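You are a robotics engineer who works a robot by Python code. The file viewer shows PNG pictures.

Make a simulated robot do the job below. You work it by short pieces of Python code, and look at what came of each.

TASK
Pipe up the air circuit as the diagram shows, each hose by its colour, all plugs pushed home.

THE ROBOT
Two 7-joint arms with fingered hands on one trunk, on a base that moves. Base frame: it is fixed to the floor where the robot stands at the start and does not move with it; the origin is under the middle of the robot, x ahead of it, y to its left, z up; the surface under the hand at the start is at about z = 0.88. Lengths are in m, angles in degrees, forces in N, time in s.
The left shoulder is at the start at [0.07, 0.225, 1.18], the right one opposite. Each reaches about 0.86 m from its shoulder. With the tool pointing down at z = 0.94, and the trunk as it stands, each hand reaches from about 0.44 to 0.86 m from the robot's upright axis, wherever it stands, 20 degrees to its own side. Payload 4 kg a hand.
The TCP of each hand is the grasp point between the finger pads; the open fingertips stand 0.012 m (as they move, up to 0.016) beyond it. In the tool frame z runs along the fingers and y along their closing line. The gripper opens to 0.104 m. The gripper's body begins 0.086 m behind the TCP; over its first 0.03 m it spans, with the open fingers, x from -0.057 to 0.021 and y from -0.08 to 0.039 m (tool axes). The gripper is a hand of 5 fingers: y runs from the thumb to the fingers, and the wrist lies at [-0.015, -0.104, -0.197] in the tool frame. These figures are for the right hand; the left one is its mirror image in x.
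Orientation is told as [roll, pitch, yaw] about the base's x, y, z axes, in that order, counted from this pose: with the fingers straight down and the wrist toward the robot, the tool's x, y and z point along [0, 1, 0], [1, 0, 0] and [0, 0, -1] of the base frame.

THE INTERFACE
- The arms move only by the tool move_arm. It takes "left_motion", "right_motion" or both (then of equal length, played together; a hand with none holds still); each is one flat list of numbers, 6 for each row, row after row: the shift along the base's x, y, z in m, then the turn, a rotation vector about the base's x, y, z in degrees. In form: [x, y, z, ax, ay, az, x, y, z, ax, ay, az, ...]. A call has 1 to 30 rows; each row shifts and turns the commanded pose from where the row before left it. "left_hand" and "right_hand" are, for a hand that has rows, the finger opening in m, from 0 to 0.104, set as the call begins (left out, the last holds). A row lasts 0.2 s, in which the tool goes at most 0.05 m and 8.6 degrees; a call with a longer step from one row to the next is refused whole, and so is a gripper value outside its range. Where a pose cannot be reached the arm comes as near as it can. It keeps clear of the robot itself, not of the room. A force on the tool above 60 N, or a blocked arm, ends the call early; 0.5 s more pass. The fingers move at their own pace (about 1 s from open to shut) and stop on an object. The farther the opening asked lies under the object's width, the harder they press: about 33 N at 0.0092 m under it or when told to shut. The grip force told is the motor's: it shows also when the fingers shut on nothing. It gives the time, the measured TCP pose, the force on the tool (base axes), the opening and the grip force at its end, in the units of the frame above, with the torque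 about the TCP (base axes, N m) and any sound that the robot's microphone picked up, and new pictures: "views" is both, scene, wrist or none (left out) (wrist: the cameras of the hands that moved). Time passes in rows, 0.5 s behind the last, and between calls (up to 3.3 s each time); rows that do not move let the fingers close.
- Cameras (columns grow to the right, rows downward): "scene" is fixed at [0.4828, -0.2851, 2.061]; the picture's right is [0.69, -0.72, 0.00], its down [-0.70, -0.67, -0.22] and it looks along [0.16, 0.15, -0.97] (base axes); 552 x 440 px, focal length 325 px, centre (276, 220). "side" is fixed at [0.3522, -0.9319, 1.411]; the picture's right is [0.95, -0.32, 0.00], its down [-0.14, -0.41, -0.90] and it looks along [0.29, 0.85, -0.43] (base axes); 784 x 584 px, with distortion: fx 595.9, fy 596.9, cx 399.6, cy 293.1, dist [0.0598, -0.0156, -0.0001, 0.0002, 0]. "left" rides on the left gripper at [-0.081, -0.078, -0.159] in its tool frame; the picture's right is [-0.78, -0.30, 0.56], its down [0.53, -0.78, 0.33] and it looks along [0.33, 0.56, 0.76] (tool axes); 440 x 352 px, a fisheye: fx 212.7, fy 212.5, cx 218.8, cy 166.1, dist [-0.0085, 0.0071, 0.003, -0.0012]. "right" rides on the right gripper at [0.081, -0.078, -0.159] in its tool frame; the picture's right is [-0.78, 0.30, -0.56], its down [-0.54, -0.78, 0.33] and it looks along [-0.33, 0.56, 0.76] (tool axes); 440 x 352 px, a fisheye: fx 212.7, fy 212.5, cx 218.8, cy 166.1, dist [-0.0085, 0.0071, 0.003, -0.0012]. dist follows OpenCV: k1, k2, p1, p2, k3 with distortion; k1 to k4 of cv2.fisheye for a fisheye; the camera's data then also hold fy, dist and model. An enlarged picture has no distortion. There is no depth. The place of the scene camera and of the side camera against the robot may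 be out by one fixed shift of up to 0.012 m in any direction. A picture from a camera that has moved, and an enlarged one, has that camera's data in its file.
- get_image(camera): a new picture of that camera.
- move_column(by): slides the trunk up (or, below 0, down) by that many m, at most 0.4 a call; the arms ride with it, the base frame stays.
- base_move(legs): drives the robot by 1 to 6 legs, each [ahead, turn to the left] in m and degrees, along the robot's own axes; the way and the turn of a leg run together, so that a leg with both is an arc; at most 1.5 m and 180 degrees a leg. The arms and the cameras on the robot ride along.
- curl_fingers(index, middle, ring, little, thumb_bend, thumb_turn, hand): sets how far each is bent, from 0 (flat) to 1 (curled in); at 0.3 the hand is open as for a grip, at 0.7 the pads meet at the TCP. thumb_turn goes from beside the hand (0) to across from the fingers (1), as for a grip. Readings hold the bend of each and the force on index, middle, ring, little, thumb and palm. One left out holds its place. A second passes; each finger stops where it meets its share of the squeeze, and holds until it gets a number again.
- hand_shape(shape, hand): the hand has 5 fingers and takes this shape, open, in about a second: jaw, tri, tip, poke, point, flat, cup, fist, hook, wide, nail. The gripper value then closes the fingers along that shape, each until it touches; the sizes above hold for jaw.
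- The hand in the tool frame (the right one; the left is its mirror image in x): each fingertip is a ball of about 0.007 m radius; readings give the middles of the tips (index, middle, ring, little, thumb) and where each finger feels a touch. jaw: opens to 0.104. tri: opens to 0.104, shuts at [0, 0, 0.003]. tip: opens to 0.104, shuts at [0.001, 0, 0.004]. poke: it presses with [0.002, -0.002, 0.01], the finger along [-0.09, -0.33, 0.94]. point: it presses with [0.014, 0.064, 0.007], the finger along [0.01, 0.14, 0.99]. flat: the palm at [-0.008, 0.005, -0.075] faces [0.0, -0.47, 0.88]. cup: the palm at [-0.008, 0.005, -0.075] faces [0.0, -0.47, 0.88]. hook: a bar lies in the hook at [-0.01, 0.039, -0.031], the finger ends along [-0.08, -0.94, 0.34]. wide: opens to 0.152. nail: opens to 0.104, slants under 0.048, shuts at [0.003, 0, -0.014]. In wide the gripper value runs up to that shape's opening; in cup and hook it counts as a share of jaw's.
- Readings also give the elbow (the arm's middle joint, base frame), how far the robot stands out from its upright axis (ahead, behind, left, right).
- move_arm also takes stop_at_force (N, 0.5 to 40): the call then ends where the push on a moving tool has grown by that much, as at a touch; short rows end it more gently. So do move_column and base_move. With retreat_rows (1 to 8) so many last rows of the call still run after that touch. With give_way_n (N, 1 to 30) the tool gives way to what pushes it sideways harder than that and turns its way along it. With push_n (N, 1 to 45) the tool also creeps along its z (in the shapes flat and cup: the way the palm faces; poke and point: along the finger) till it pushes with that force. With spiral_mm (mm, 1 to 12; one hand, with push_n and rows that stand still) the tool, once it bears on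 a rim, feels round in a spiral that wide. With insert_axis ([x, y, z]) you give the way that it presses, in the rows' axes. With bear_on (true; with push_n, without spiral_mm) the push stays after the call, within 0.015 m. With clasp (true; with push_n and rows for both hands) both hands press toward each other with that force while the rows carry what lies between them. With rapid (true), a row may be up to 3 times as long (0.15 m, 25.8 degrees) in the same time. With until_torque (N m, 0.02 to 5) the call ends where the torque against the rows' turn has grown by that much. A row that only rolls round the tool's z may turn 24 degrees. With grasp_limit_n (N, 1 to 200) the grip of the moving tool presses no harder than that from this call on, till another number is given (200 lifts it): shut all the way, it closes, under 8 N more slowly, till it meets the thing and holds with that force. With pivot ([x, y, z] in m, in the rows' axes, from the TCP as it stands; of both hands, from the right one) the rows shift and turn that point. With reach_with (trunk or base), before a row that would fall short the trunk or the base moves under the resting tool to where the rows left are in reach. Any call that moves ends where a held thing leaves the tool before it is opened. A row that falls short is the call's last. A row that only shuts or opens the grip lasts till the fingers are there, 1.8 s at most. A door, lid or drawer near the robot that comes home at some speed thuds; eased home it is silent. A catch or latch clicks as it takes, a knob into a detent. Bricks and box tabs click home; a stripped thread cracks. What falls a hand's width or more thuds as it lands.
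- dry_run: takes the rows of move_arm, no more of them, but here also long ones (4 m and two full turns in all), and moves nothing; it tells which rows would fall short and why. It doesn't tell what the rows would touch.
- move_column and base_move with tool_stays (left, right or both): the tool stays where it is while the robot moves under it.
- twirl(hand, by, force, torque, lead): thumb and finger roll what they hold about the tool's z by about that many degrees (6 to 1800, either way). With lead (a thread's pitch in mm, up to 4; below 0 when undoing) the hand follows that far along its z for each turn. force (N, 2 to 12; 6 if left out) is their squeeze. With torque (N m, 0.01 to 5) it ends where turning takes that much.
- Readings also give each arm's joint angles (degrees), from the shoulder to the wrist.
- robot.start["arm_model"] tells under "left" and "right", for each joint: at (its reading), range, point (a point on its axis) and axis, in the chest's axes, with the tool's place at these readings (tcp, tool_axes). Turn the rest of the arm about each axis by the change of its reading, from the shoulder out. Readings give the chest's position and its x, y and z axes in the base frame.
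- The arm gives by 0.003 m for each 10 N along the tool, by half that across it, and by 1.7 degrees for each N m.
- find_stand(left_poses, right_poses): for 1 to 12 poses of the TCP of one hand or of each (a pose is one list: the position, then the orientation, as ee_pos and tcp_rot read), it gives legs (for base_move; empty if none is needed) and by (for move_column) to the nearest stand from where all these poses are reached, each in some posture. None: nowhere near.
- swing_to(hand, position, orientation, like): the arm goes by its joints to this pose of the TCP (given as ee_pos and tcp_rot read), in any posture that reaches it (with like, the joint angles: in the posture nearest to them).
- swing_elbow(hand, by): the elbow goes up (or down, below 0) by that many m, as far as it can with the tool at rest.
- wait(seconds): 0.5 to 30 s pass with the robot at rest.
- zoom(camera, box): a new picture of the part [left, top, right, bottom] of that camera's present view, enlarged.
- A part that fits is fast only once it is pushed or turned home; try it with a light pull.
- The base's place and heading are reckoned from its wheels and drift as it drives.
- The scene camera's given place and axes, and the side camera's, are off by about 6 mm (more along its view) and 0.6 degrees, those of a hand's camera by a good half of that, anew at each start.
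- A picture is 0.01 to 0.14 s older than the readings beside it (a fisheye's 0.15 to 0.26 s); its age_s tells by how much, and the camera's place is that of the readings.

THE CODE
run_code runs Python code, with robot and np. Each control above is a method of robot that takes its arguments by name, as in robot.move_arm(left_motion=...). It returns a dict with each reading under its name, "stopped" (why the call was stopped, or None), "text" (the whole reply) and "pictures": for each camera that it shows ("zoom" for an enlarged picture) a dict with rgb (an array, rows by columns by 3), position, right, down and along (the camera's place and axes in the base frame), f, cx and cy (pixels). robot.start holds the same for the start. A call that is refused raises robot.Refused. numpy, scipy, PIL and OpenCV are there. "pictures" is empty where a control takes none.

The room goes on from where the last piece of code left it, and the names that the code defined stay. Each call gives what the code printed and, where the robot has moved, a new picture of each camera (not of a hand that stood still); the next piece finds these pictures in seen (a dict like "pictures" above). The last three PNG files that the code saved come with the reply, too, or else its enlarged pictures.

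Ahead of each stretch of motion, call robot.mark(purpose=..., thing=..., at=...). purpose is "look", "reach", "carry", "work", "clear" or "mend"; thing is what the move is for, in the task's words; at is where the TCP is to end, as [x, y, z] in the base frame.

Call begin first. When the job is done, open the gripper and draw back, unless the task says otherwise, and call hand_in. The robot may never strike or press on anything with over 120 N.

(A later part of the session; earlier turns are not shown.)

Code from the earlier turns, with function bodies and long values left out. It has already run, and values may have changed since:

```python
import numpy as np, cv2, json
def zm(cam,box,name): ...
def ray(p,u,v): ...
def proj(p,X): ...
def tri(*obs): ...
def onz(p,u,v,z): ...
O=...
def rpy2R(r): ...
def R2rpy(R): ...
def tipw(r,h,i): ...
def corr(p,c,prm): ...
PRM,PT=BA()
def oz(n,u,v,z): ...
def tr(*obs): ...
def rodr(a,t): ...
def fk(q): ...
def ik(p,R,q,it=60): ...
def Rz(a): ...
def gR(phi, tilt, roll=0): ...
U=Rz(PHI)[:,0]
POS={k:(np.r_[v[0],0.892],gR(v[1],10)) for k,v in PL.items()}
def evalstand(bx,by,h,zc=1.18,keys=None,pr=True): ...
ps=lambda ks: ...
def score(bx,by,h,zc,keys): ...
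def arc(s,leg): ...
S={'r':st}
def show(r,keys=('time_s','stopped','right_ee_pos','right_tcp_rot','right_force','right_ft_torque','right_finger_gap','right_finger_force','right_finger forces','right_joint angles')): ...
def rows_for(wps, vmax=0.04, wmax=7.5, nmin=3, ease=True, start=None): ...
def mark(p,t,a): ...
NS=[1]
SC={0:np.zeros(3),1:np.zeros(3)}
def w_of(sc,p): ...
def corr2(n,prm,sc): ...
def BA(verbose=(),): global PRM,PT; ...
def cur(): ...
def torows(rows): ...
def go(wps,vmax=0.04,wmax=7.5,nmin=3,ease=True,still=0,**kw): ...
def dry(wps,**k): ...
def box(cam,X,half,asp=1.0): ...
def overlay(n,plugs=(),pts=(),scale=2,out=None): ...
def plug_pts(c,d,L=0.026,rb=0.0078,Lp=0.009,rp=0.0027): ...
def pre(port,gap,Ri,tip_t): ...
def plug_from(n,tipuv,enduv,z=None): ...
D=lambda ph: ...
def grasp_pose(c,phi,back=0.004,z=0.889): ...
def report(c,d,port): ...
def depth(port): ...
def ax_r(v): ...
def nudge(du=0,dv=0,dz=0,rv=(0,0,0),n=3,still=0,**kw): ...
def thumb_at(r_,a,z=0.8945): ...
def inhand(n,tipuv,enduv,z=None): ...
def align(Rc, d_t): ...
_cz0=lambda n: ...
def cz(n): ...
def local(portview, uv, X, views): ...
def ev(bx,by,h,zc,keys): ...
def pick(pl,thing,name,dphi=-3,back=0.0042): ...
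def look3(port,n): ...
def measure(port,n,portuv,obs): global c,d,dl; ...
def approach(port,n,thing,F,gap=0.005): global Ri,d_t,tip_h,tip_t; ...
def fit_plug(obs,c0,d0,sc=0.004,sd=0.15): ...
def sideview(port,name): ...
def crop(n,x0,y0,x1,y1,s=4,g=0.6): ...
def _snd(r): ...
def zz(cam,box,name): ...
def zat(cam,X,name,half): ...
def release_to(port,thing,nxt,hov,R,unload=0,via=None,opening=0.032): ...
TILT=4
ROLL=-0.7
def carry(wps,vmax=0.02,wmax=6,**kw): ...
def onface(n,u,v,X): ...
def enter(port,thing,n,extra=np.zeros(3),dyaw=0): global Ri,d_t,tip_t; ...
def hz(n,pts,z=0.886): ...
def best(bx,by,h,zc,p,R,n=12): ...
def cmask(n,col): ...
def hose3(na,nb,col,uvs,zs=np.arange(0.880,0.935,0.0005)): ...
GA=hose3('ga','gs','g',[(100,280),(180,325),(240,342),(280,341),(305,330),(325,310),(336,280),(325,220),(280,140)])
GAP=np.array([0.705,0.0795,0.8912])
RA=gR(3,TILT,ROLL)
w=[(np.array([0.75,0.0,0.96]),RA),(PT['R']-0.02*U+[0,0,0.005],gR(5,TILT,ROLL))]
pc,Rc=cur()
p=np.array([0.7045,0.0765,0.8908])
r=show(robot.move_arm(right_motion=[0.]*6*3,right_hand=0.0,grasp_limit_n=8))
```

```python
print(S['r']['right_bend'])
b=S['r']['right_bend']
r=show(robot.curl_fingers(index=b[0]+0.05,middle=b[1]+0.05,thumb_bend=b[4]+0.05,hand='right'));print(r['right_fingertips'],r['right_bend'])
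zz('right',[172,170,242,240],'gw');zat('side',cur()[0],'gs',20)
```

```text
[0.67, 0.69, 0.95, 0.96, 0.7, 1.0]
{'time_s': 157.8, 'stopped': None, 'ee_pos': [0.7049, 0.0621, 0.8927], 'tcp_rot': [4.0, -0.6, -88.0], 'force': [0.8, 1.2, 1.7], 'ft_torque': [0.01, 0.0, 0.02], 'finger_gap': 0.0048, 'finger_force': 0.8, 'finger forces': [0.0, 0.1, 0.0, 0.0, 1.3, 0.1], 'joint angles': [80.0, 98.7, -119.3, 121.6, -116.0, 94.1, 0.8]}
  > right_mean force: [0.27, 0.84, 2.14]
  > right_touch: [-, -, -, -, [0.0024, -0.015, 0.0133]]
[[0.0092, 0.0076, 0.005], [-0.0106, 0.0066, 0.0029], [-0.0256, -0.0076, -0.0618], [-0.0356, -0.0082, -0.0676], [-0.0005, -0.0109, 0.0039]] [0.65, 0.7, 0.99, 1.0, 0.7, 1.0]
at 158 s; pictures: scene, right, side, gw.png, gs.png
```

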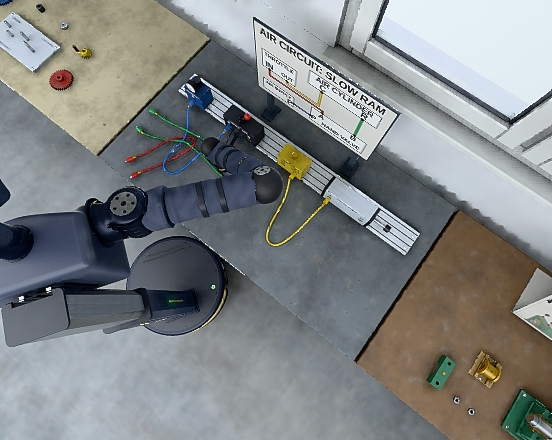

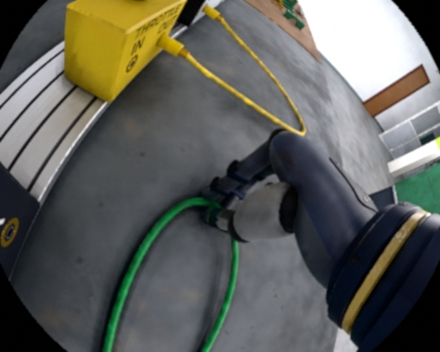

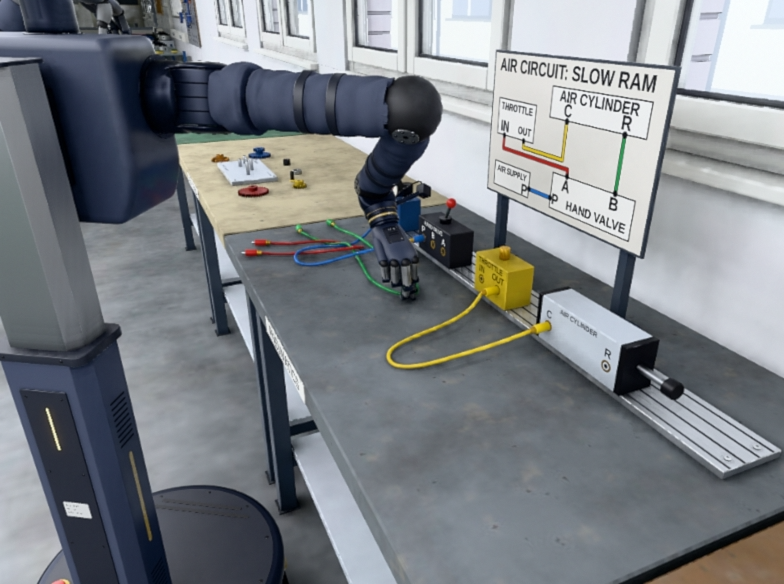

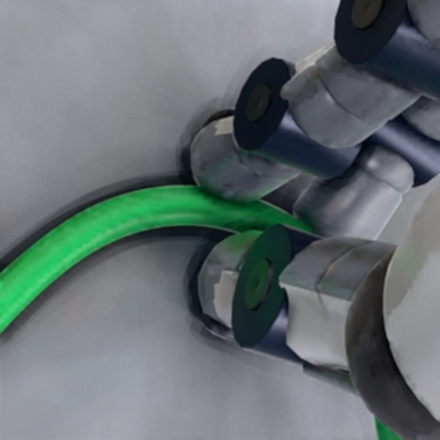

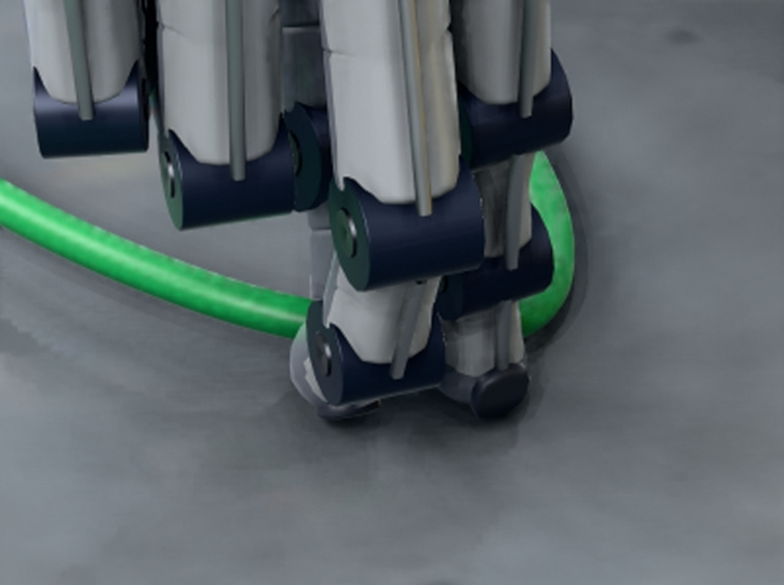

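```python
pc,Rc=cur()
mark('work','green hose',np.array([0.60,-0.27,0.94]))
r=go([(pc+[-0.002,-0.02,0.002],RA),(pc+[-0.006,-0.06,0.012],RA)],vmax=0.012);print(r['right_fingertips'],r['right_bend'])
zz('right',[172,170,242,240],'gw');zz('side',[230,185,450,330],'kn')
```

```text
rows 8
{'time_s': 160.5, 'stopped': None, 'ee_pos': [0.6978, 0.0019, 0.9044], 'tcp_rot': [3.7, -0.9, -88.3], 'force': [-0.1, 0.9, -0.1], 'ft_torque': [0.01, -0.02, -0.01], 'finger_gap': 0.0057, 'finger_force': 0.0, 'finger forces': [0.1, 0.1, 0.0, 0.1, 0.1, 0.0], 'joint angles': [76.1, 110.2, -117.1, 125.1, -120.5, 92.1, -6.0]}
  > right joints allow a turn about the tool's z of: [220.0, -50.0]
  world [0.6984 0.0172 0.9044] err mm [ 0.  -0.3 -0.3]
[[0.006, 0.0108, 0.005], [-0.0106, 0.0066, 0.0029], [-0.0256, -0.0076, -0.0618], [-0.0356, -0.0082, -0.0676], [-0.0013, -0.0089, 0.0047]] [0.65, 0.71, 0.99, 1.0, 0.7, 1.0]
at 161 s; pictures: scene, right, side, gw.png, kn.png
```

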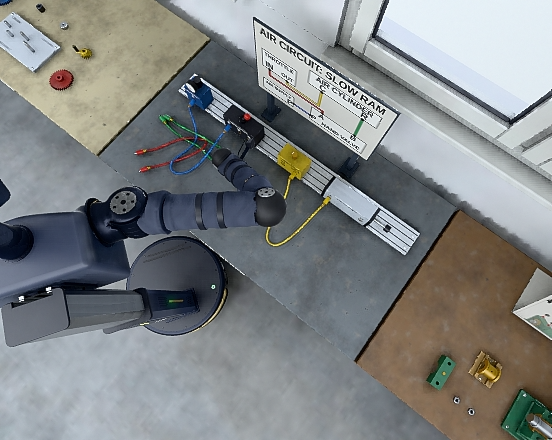

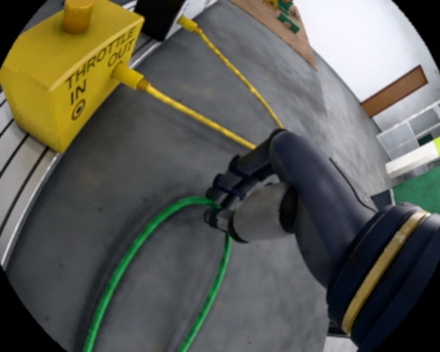

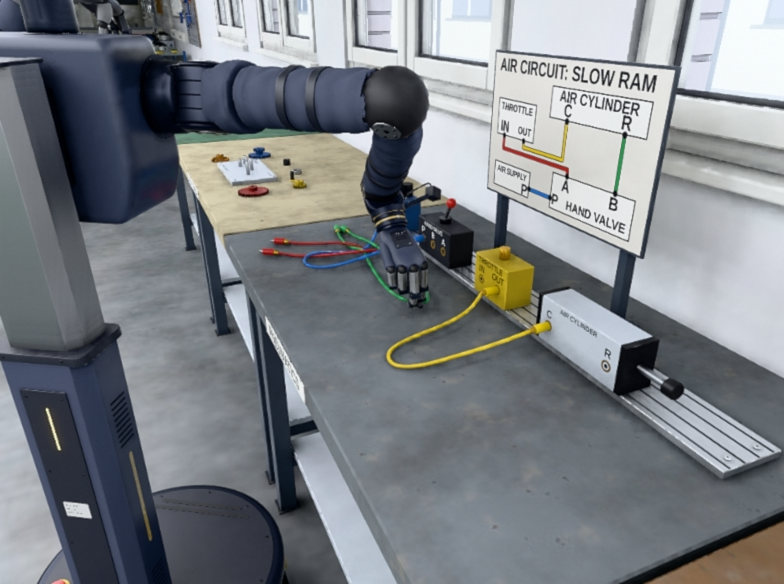

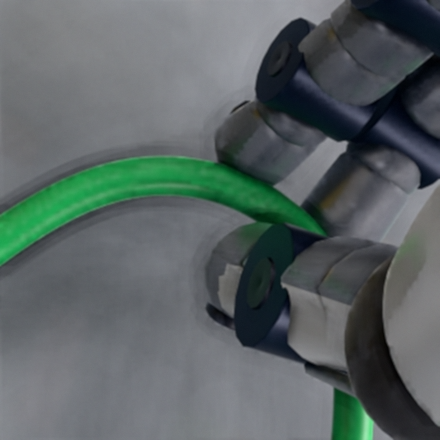

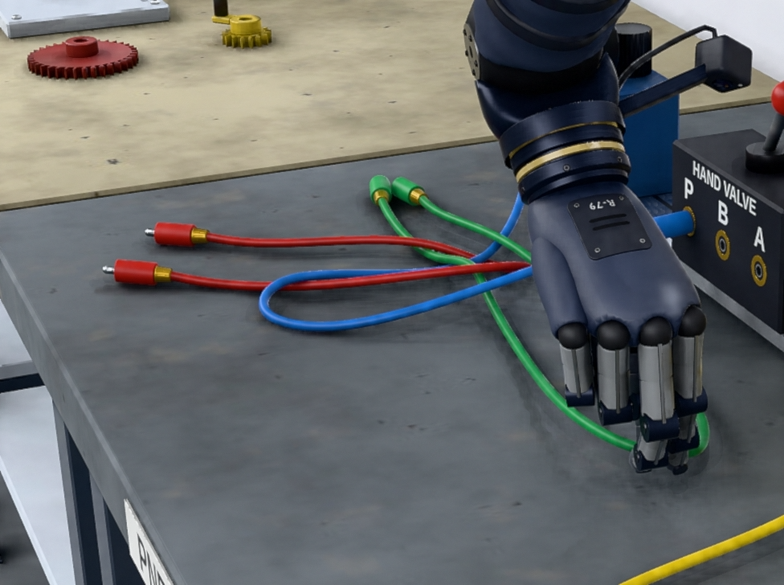

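```python
pc,Rc=cur()
r=go([(np.array([0.690,-0.025,0.928]),RA),(np.array([0.672,-0.105,0.932]),RA)],vmax=0.015)
zz('right',[172,170,242,240],'gw');zz('side',[230,185,450,330],'kn');zat('scene',np.array([0.66,0.3,0.89]),'ov',62)
```

```text
rows 11
{'time_s': 163.5, 'stopped': None, 'ee_pos': [0.668, -0.1188, 0.9307], 'tcp_rot': [4.0, -0.6, -87.9], 'force': [0.1, 1.1, -0.6], 'ft_torque': [0.0, -0.02, -0.02], 'finger_gap': 0.0062, 'finger_force': 0.0, 'finger forces': [0.0, 0.1, 0.1, 0.1, 0.1, 0.0], 'joint angles': [71.2, 134.5, -118.0, 128.9, -130.3, 81.7, -22.2]}
  > right joints allow a turn about the tool's z of: [230.0, -40.0]
  world [ 0.6708 -0.1041  0.9307] err mm [-1.2  0.9 -1.3]
at 164 s; pictures: scene, right, side, gw.png, kn.png, ov.png
```

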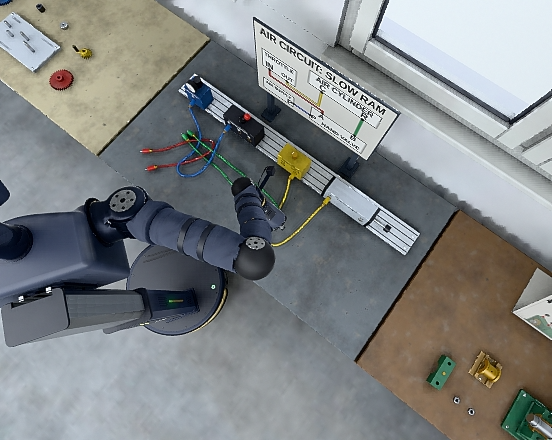

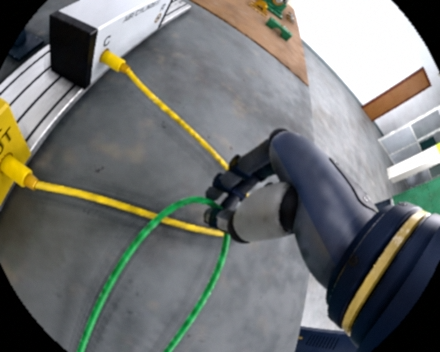

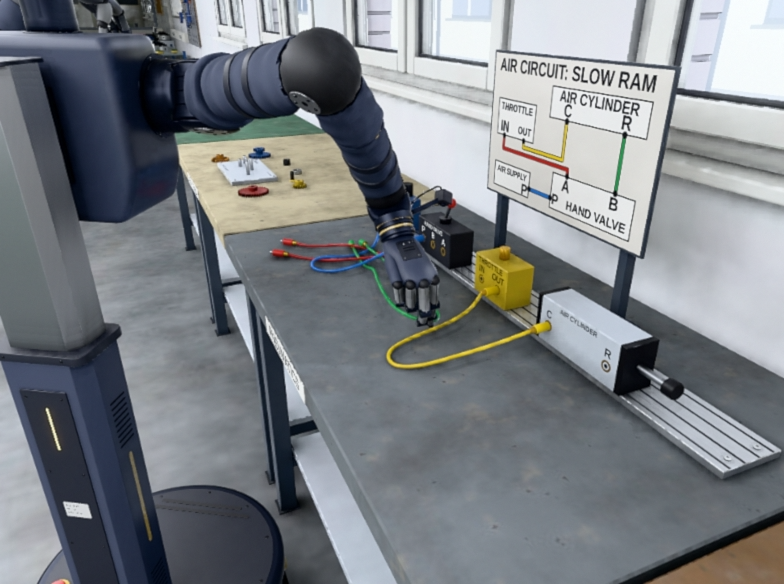

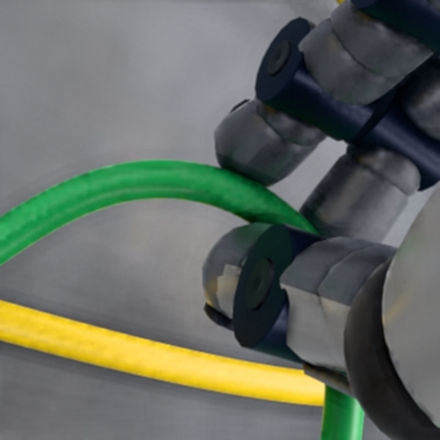

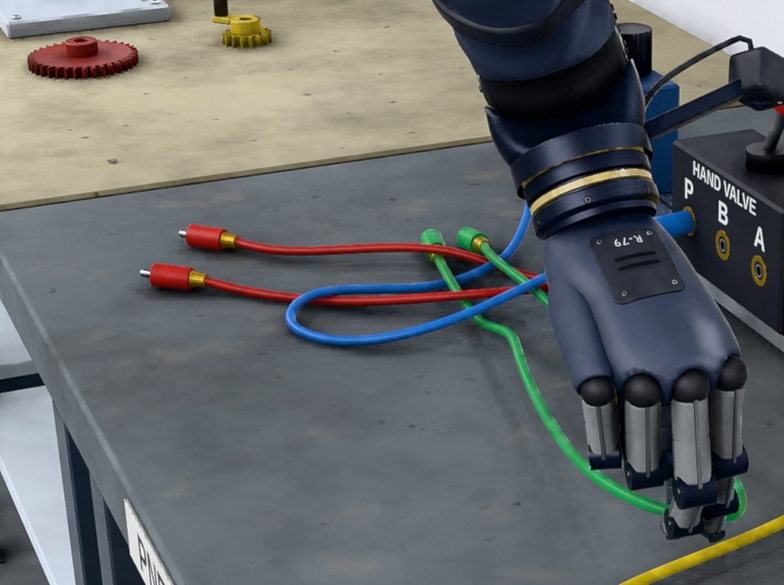

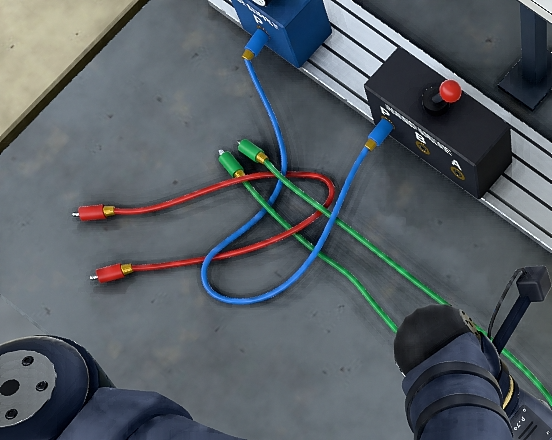

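```python
RA2=gR(8,TILT,ROLL)
r=go([(np.array([0.650,-0.195,0.932]),RA2)],vmax=0.012)
zz('right',[172,170,242,240],'gw');zz('side',[230,185,450,330],'kn');zat('scene',np.array([0.66,0.27,0.89]),'ov',55)
```

```text
rows 10
{'time_s': 165.9, 'stopped': None, 'ee_pos': [0.6464, -0.2106, 0.9336], 'tcp_rot': [4.2, -0.8, -83.3], 'force': [0.6, -0.4, -0.4], 'ft_torque': [-0.04, 0.03, -0.03], 'finger_gap': 0.0062, 'finger_force': 0.0, 'finger forces': [0.0, 0.0, 0.0, 0.0, 0.1, 0.0], 'joint angles': [49.9, 138.3, -122.6, 124.4, -137.6, 53.6, -20.0]}
  > right joints allow a turn about the tool's z of: [320.0, -20.0]
  world [ 0.6509 -0.1962  0.9336] err mm [ 0.9 -1.2  1.6]
at 167 s; pictures: scene, right, side, gw.png, kn.png, ov.png
```

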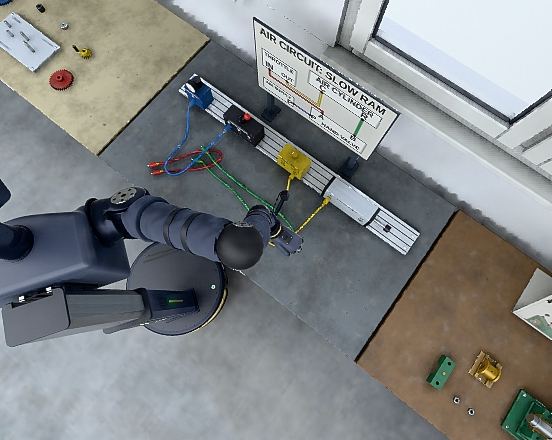

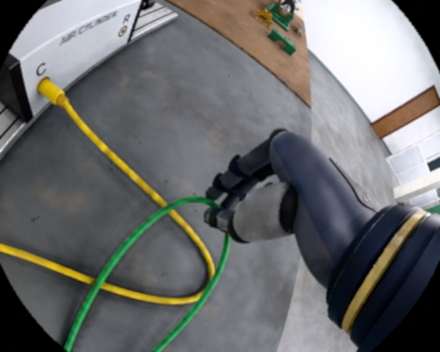

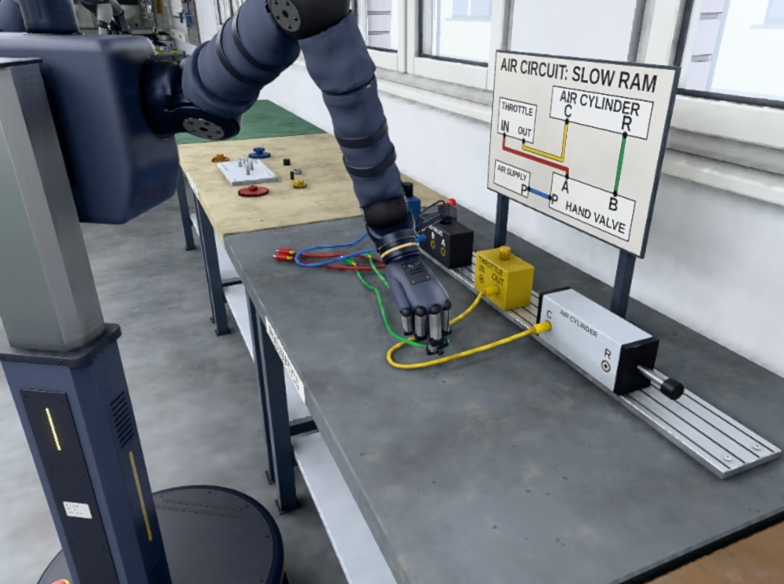

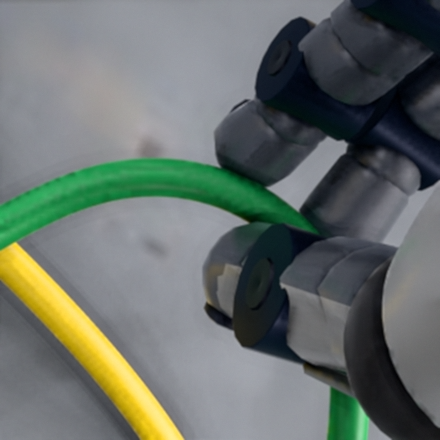

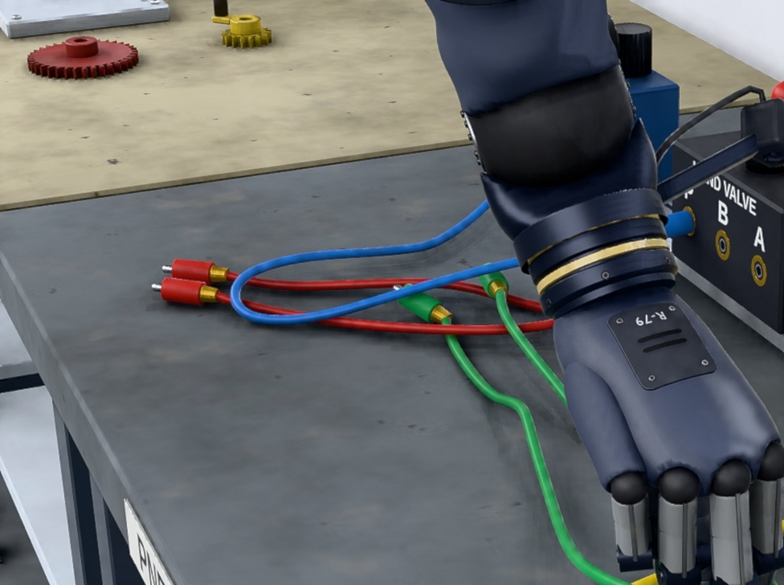

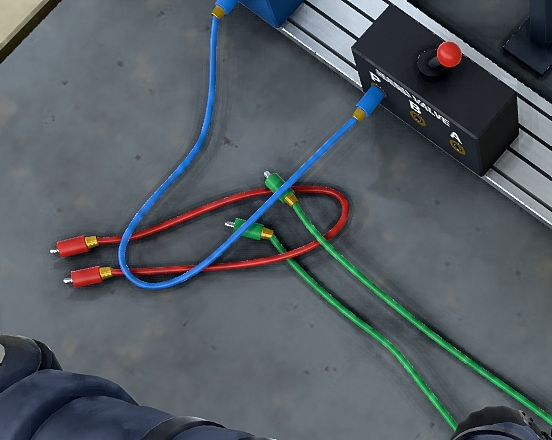

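```python
RA3=gR(14,TILT,ROLL)
w=[(np.array([0.622,-0.295,0.925]),RA3)]
dry(w,vmax=0.012)
r=go(w,vmax=0.012)
zz('side',[230,205,450,370],'kn');zat('scene',np.array([0.66,0.2,0.89]),'ov',55)
```

```text
rows 11
every row is in reach
right fingertips at the last pose, as now bent (base frame): [[0.624, -0.318, 0.921], [0.606, -0.317, 0.923], [0.585, -0.308, 0.985], [0.574, -0.309, 0.99], [0.614, -0.3, 0.921]]
rows 11
{'time_s': 169.7, 'stopped': None, 'ee_pos': [0.6169, -0.3093, 0.9253], 'tcp_rot': [3.6, -0.8, -77.1], 'force': [-0.3, -0.2, 0.3], 'ft_torque': [0.0, -0.03, 0.0], 'finger_gap': 0.0061, 'finger_force': 0.0, 'finger forces': [0.0, 0.0, 0.0, 0.1, 0.0, 0.0], 'joint angles': [49.3, 140.1, -138.0, 112.3, -154.3, 33.2, -16.8]}
  > right joints allow a turn about the tool's z of: [220.0, -10.0]
  world [ 0.6232 -0.2955  0.9253] err mm [ 1.2 -0.5  0.3]
at 170 s; pictures: scene, right, side, kn.png, ov.png
```

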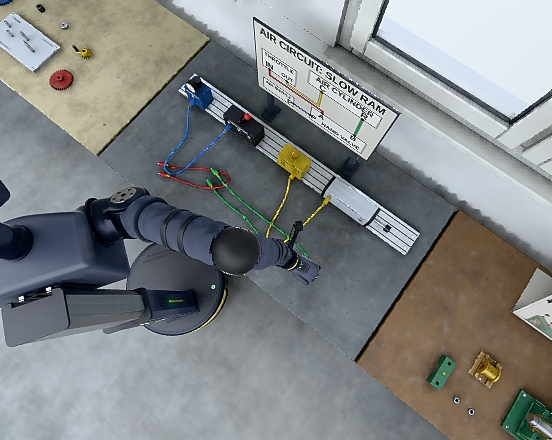

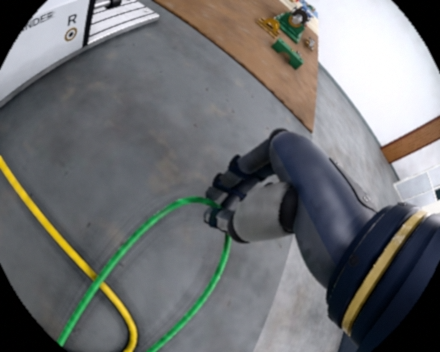

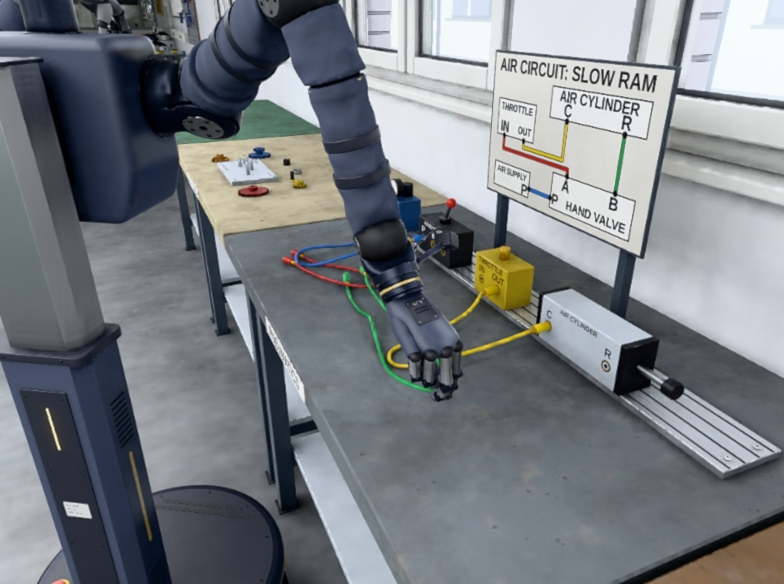

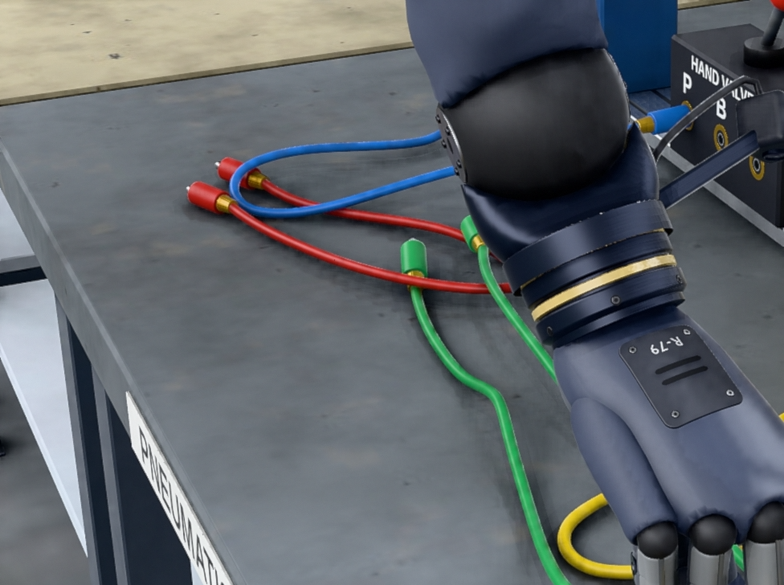

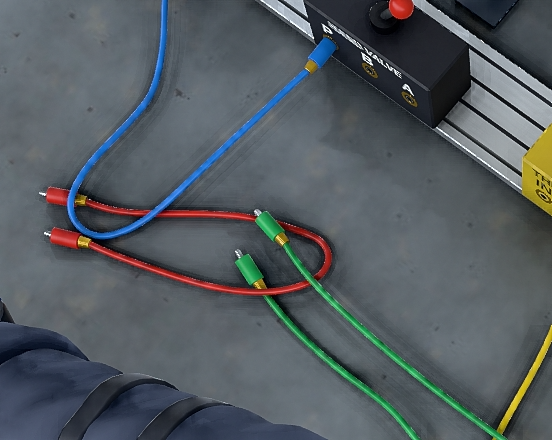

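```python
a=plug_from('ov',(39,194),(87,201));b_=plug_from('ov',(44,233),(91,243));c_=plug_from('ov',(238,251),(264,289));d_=plug_from('ov',(255,211),(286,244),z=0.895)
POS.update({'r1':grasp_pose(np.array([0.53,0.30,.888]),120),'r2':grasp_pose(np.array([0.50,0.26,.888]),112),'g1':grasp_pose(np.array([0.63,0.13,.888]),85),'g2':grasp_pose(np.array([0.59,0.12,.888]),80)})
for k in ['A','B','IN','R']:
    POS[k]=(PT[k]-0.018*U,gR(3,4));POS[k+'s']=(PT[k]-0.09*U,gR(3,4))
keys=['r1','r2','g1','g2','A','B','IN','R','As','Bs','INs','Rs']
import time;t0=time.time();res=[]
for bx in (-0.02,0.05,0.11,0.16):
  for by in (0.05,0.16,0.26):
    for h in (20,35,50):
        ms=[]
        for k in keys:
            p,R=POS[k];q,err,m,pts=ik(Rz(-h)@(p-np.array([bx,by,1.26])),Rz(-h)@R,[70,60,-100,90,-115,90,-25],it=35)
            ms.append(round(m) if err<0.002 else -round(err*1000))
        res.append((min(ms),bx,by,h,ms))
for x in sorted(res,reverse=True)[:14]:print(x)
print(time.time()-t0)
```

```text
plug [0.5356 0.3664 0.8882] phi 124.9 len 0.047
plug [0.5111 0.3326 0.8882] phi 121.1 len 0.0465
plug [0.6092 0.1835 0.8882] phi 78.4 len 0.046
plug [0.6504 0.1981 0.895 ] phi 86.5 len 0.0452
(11, 0.16, 0.05, 35, [16, 19, 15, 12, 13, 11, 15, 32, 13, 12, 13, 33])
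(8, 0.11, 0.05, 50, [10, 10, 9, 8, 14, 13, 15, 46, 12, 12, 11, 37])
(8, 0.05, 0.05, 50, [11, 9, 12, 11, 16, 8, 19, 46, 13, 13, 14, 46])
(7, 0.16, 0.16, 20, [9, 8, 7, 7, 15, 14, 18, 39, 15, 14, 15, 35])
(3, 0.16, 0.05, 50, [11, 11, 7, 3, 13, 12, 12, 41, 12, 12, 9, 32])
(-2, 0.11, 0.16, 35, [4, -2, 4, 2, 16, 15, 18, 46, 14, 14, 14, 46])
(-3, 0.11, 0.16, 20, [10, 7, 10, 9, 17, -3, 21, 35, 15, 14, 17, 38])
(-10, 0.05, 0.16, 35, [8, 3, 10, 7, 19, 18, 23, -10, 15, 15, 18, 46])
(-13, 0.11, 0.05, 35, [15, 16, 15, 17, 14, -13, 17, 34, 13, 11, 14, 32])
(-16, 0.16, 0.16, 35, [3, 3, -8, -16, 14, 14, 15, 45, 13, 14, 11, 44])
(-36, 0.11, 0.26, 20, [2, -36, 5, 1, 19, 17, 24, -21, 16, 16, 19, 45])
(-37, 0.05, 0.16, 50, [1, -37, 4, 1, 17, 16, 23, 5, 13, 13, 19, 45])
(-38, 0.16, 0.05, 20, [19, 20, 20, 23, -19, -38, 16, 29, 11, 9, 15, 25])
(-47, 0.05, 0.05, 35, [17, 15, 17, 17, -27, -47, 20, 36, 14, 13, 16, 34])
12.874232292175293
at 170 s; pictures: none, as the robot has not moved
```

```python
def after(legs,x=0.1518,y=0.1618,h=62.45):
    for d_,t in legs:
        ch=d_*np.sinc(np.radians(t)/2/np.pi);x+=ch*np.cos(np.radians(h+t/2));y+=ch*np.sin(np.radians(h+t/2));h+=t
    return x,y,h
POS['pull']=(np.array([0.60,-0.39,0.90]),gR(25,4))
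keys=['r1','r2','g1','g2','A','B','IN','R','Bs','pull']
res=[]
for legs in [[(d_,t)] for d_ in (-0.06,-0.09,-0.12) for t in (-17,-22,-27,-33,-39)]+[[(d_,0),(0,t)] for d_ in (-0.08,-0.11) for t in (-17,-22,-27)]+[[(-0.12,0),(0.05,t)] for t in (-22,-27,-33)]+[[(-0.15,0),(0.07,t)] for t in (-22,-27,-33)]:
    bx,by,h=after(legs)
    for zc in (1.26,1.31):
        ms=[]
        for k in keys:
            p,R=POS[k];q,err,m,pts=ik(Rz(-h)@(p-np.array([bx,by,zc])),Rz(-h)@R,[70,60,-100,90,-115,90,-25],it=35)
            ms.append(round(m) if err<0.002 else -round(err*1000))
        res.append((min(ms),legs,np.round([bx,by,h,zc],3).tolist(),ms))
for x in sorted(res,reverse=True)[:14]:print(x)
```

```text
(12, [(-0.12, 0), (0.05, -33)], [0.131, 0.091, 29.45, 1.26], [13, 14, 12, 14, 14, 13, 17, 35, 12, 16])
(11, [(-0.11, 0), (0, -22)], [0.101, 0.064, 40.45, 1.26], [12, 12, 11, 12, 14, 13, 17, 39, 12, 15])
(11, [(-0.15, 0), (0.07, -27)], [0.128, 0.081, 35.45, 1.26], [12, 13, 11, 11, 14, 13, 16, 37, 13, 13])
(10, [(-0.08, 0), (0, -27)], [0.115, 0.091, 35.45, 1.26], [11, 11, 10, 11, 14, 13, 17, 38, 13, 16])
(10, [(-0.09, -27)], [0.093, 0.095, 35.45, 1.26], [11, 10, 11, 11, 15, 15, 18, 40, 13, 19])
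(9, [(-0.06, -33)], [0.111, 0.119, 29.45, 1.26], [10, 9, 10, 10, 15, 14, 19, 40, 13, 20])
(9, [(-0.11, 0), (0, -17)], [0.101, 0.064, 45.45, 1.26], [10, 10, 9, 10, 14, 13, 16, 43, 13, 13])
(9, [(-0.12, 0), (0.05, -27)], [0.129, 0.093, 35.45, 1.26], [11, 11, 9, 10, 14, 13, 16, 38, 13, 14])
(9, [(-0.12, -17)], [0.081, 0.065, 45.45, 1.26], [10, 9, 10, 10, 15, 14, 17, 43, 13, 17])
(9, [(-0.15, 0), (0.07, -33)], [0.13, 0.078, 29.45, 1.26], [14, 15, 14, 15, 14, 9, 17, 34, 12, 16])
(8, [(-0.08, 0), (0, -22)], [0.115, 0.091, 40.45, 1.26], [9, 9, 8, 8, 14, 13, 16, 41, 13, 14])
(8, [(-0.09, -22)], [0.096, 0.092, 40.45, 1.26], [9, 8, 9, 9, 15, 14, 17, 42, 13, 17])
(8, [(-0.15, 0), (0.07, -22)], [0.126, 0.083, 40.45, 1.26], [10, 11, 8, 8, 14, 13, 16, 40, 13, 12])
(7, [(-0.06, -27)], [0.113, 0.117, 35.45, 1.26], [8, 7, 8, 7, 15, 14, 17, 41, 13, 17])
at 170 s; pictures: none, as the robot has not moved
```

```python
mark('work','green hose',np.array([0.60,-0.39,0.90]))
p_before=cur()
r=show(robot.base_move(legs=[[-0.10,-27]],tool_stays='right'))
NS[0]=3;SC[3]=SC[2].copy()
print(r['text'].split('robot x')[1][:200],cur()[0],p_before[0])
zz('right',[172,170,242,240],'gw')
```

```text
{'time_s': 174.6, 'stopped': None, 'ee_pos': [0.6187, -0.305, 0.9265], 'tcp_rot': [3.8, -0.6, -76.8], 'force': [-0.3, 0.2, 0.3], 'ft_torque': [-0.04, 0.02, 0.02], 'finger_gap': 0.0061, 'finger_force': 0.0, 'finger forces': [0.1, 0.0, 0.0, 0.1, 0.0, 0.0], 'joint angles': [41.0, 108.4, -84.8, 119.2, -132.2, 71.8, -34.5]}
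, y, heading: [0.0862, 0.0792, 34.8]
stands out: [0.647, 0.27, 0.49, 0.658]
chest position: [0.0854, 0.0748, 1.2698]
chest axes: [[0.8245, 0.5658, -0.0001], [-0.5658, 0.8245, 0.0], [0.0001, 0.0, 1.0]] [ 0.6249 -0.2911  0.9265] [ 0.6232 -0.2955  0.9253]
at 175 s; pictures: scene, right, left, side, gw.png
```

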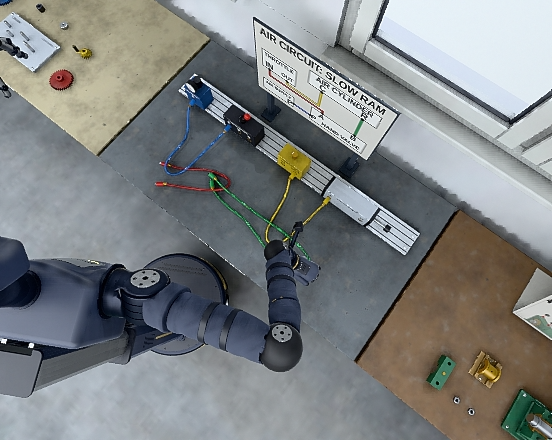

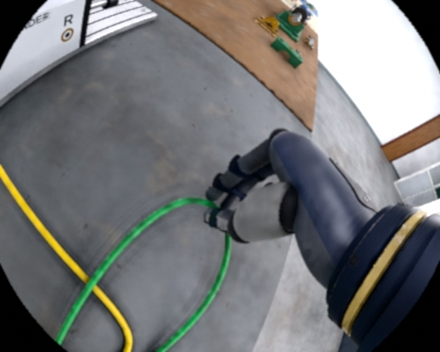

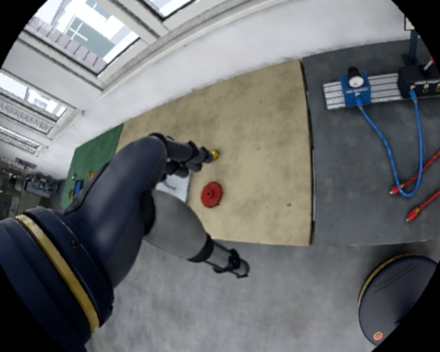

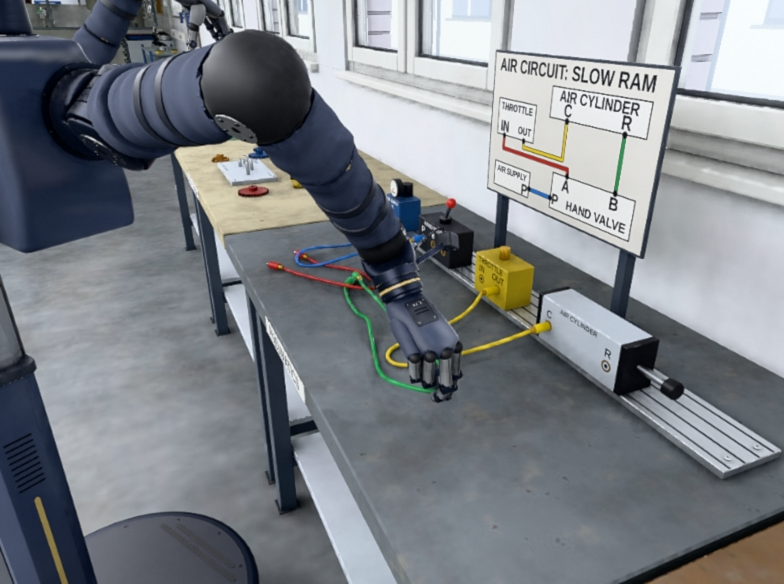

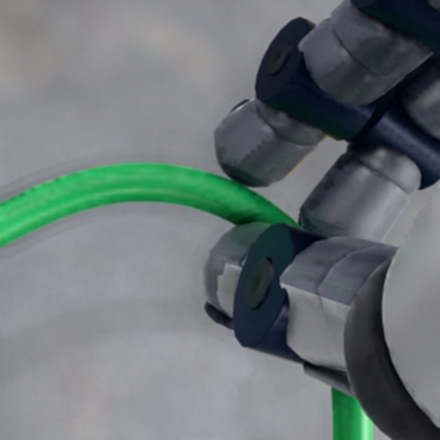

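```python
zz('right',[40,10,100,70],'cR3');zat('scene',np.array([0.62,0.22,0.89]),'ov',45);zz('side',[250,225,410,330],'kn')
```

```text
at 175 s; pictures: cR3.png, ov.png, kn.png
```

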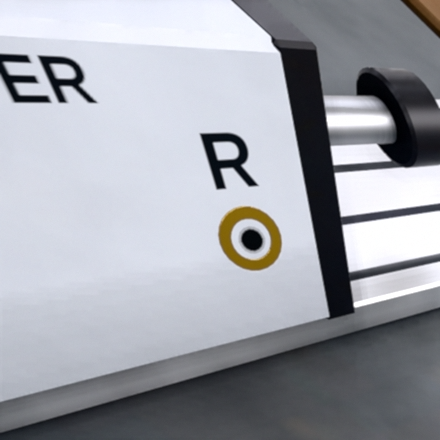

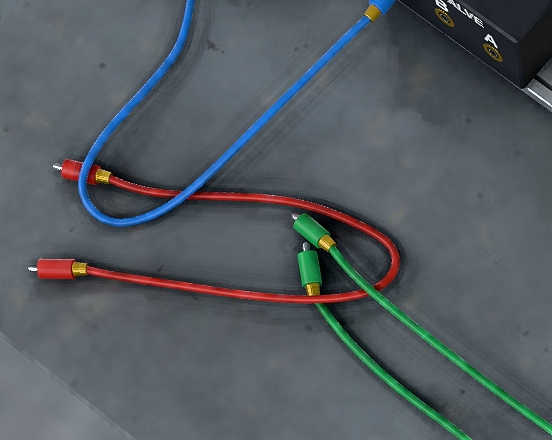

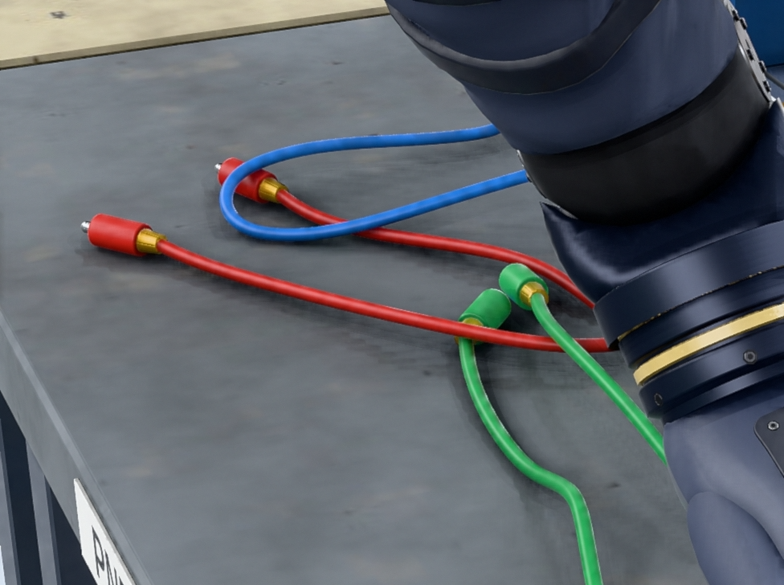

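```python
O['R'].append(('cR3',250,238.5))
RA3=gR(16,TILT,ROLL)
w=[(np.array([0.615,-0.405,0.925]),RA3)]
r=go(w,vmax=0.013)
zz('side',[250,225,450,400],'kn');zat('scene',np.array([0.62,0.14,0.89]),'ov',55)
```

```text
rows 11
{'time_s': 177.1, 'stopped': None, 'ee_pos': [0.6069, -0.4182, 0.9241], 'tcp_rot': [4.0, -0.9, -75.3], 'force': [0.7, 0.8, 0.0], 'ft_torque': [-0.02, -0.01, -0.02], 'finger_gap': 0.006, 'finger_force': 0.0, 'finger forces': [0.0, 0.0, 0.1, 0.1, 0.0, 0.0], 'joint angles': [37.3, 116.5, -93.9, 108.7, -134.1, 49.9, -41.0]}
  > right joints allow a turn about the tool's z of: [360.0, -190.0]
  world [ 0.6152 -0.4045  0.9241] err mm [ 0.2  0.5 -0.9]
at 177 s; pictures: scene, right, side, kn.png, ov.png
```

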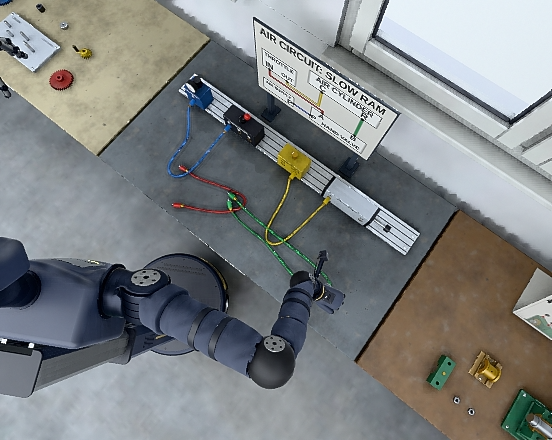

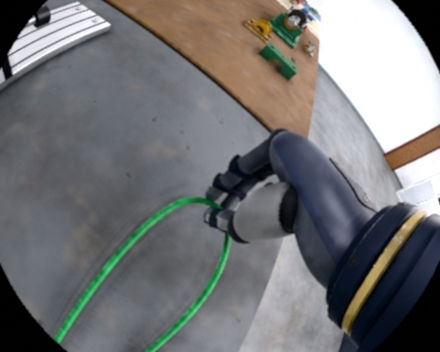

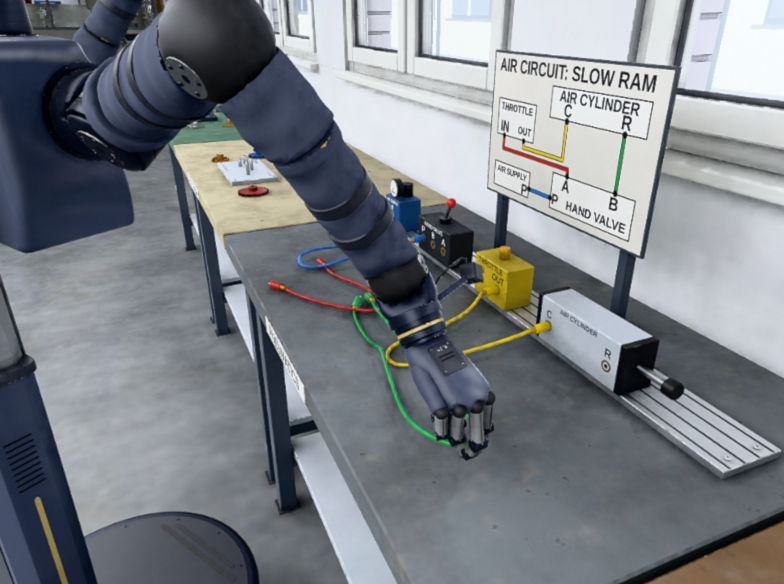

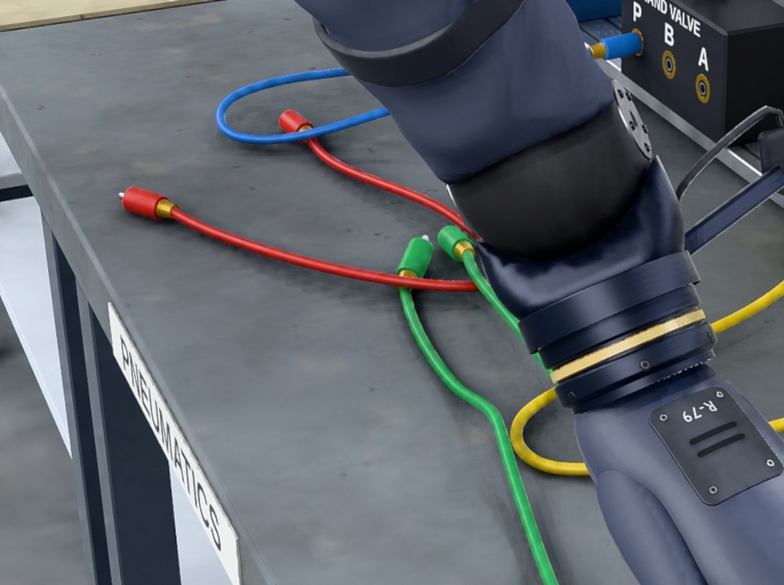

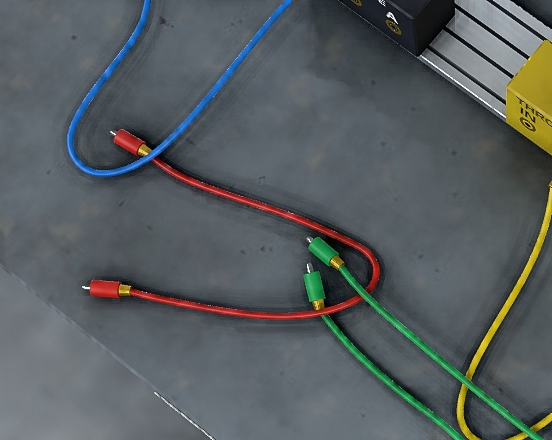

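```python
w=[(np.array([0.628,-0.475,0.900]),RA3)]
r=go(w,vmax=0.012)
zz('side',[250,225,450,400],'kn');zat('scene',np.array([0.62,0.1,0.89]),'ov',55)
```

```text
rows 9
{'time_s': 179.4, 'stopped': None, 'ee_pos': [0.619, -0.4886, 0.9002], 'tcp_rot': [4.0, -0.8, -74.7], 'force': [0.4, 0.8, -0.7], 'ft_torque': [-0.01, 0.01, -0.04], 'finger_gap': 0.0063, 'finger_force': 0.1, 'finger forces': [0.1, 0.0, 0.0, 0.0, 0.0, 0.0], 'joint angles': [36.7, 112.6, -100.2, 93.5, -130.9, 36.9, -46.7]}
  > right joints allow a turn about the tool's z of: [120.0, -120.0]
  world [ 0.6286 -0.4747  0.9002] err mm [0.6 0.3 0.2]
at 180 s; pictures: scene, right, side, kn.png, ov.png
```

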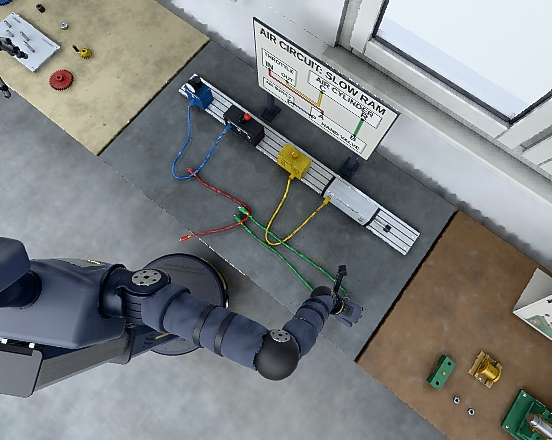

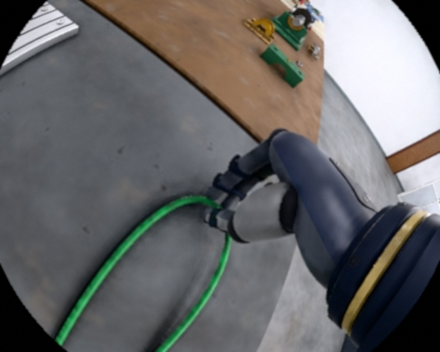

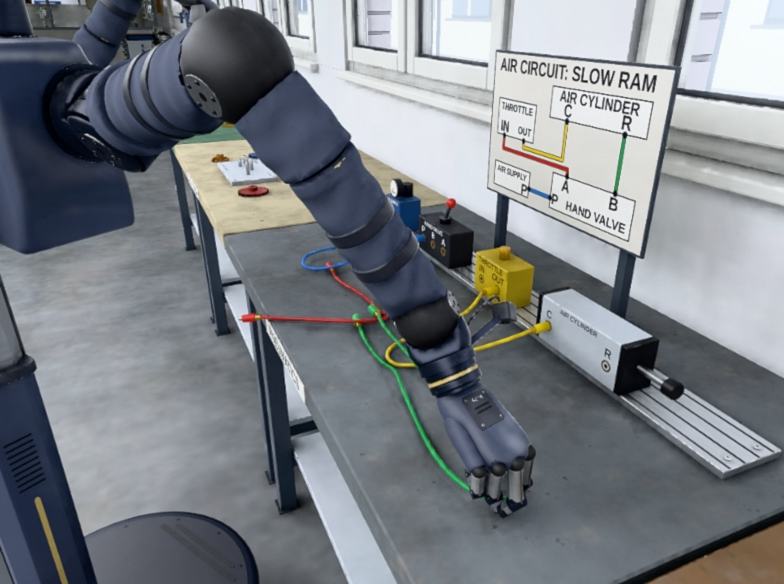

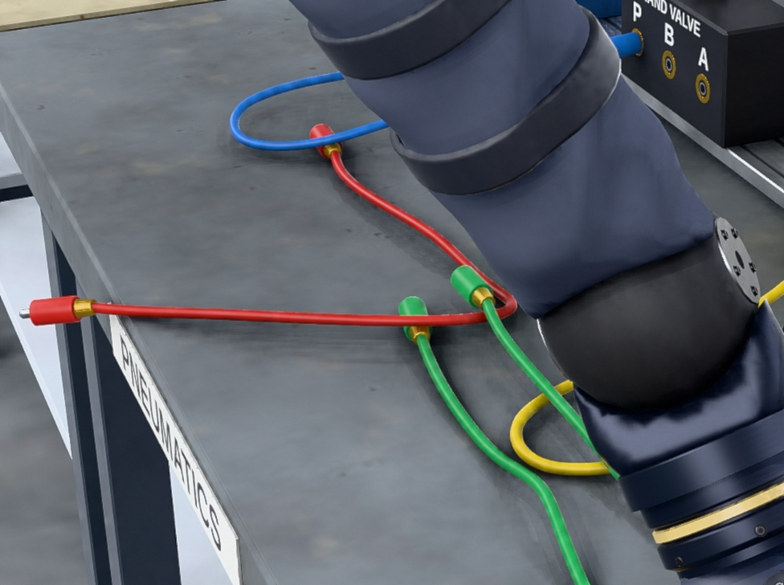

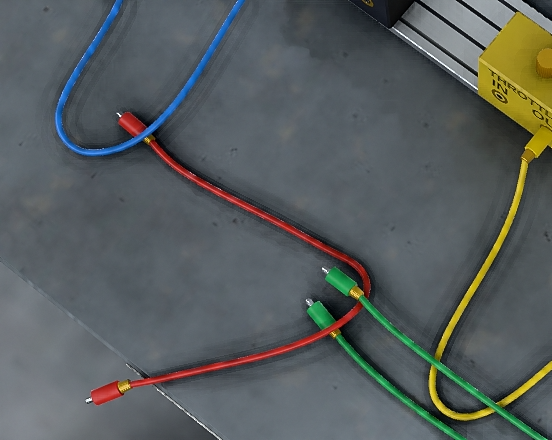

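```python
X1=oz('ov',135,128,0.888);X2=oz('ov',330,320,0.888);print(X1,X2,oz('ov',105,393,0.888))
zat('side',X1,'k1',14);zat('side',X2,'k2',20);zat('scene',X1,'k3',12)
```

```text
[0.591  0.2633 0.888 ] [ 0.5865 -0.0034  0.888 ] [0.398 0.096 0.888]
at 180 s; pictures: k1.png, k2.png, k3.png
```

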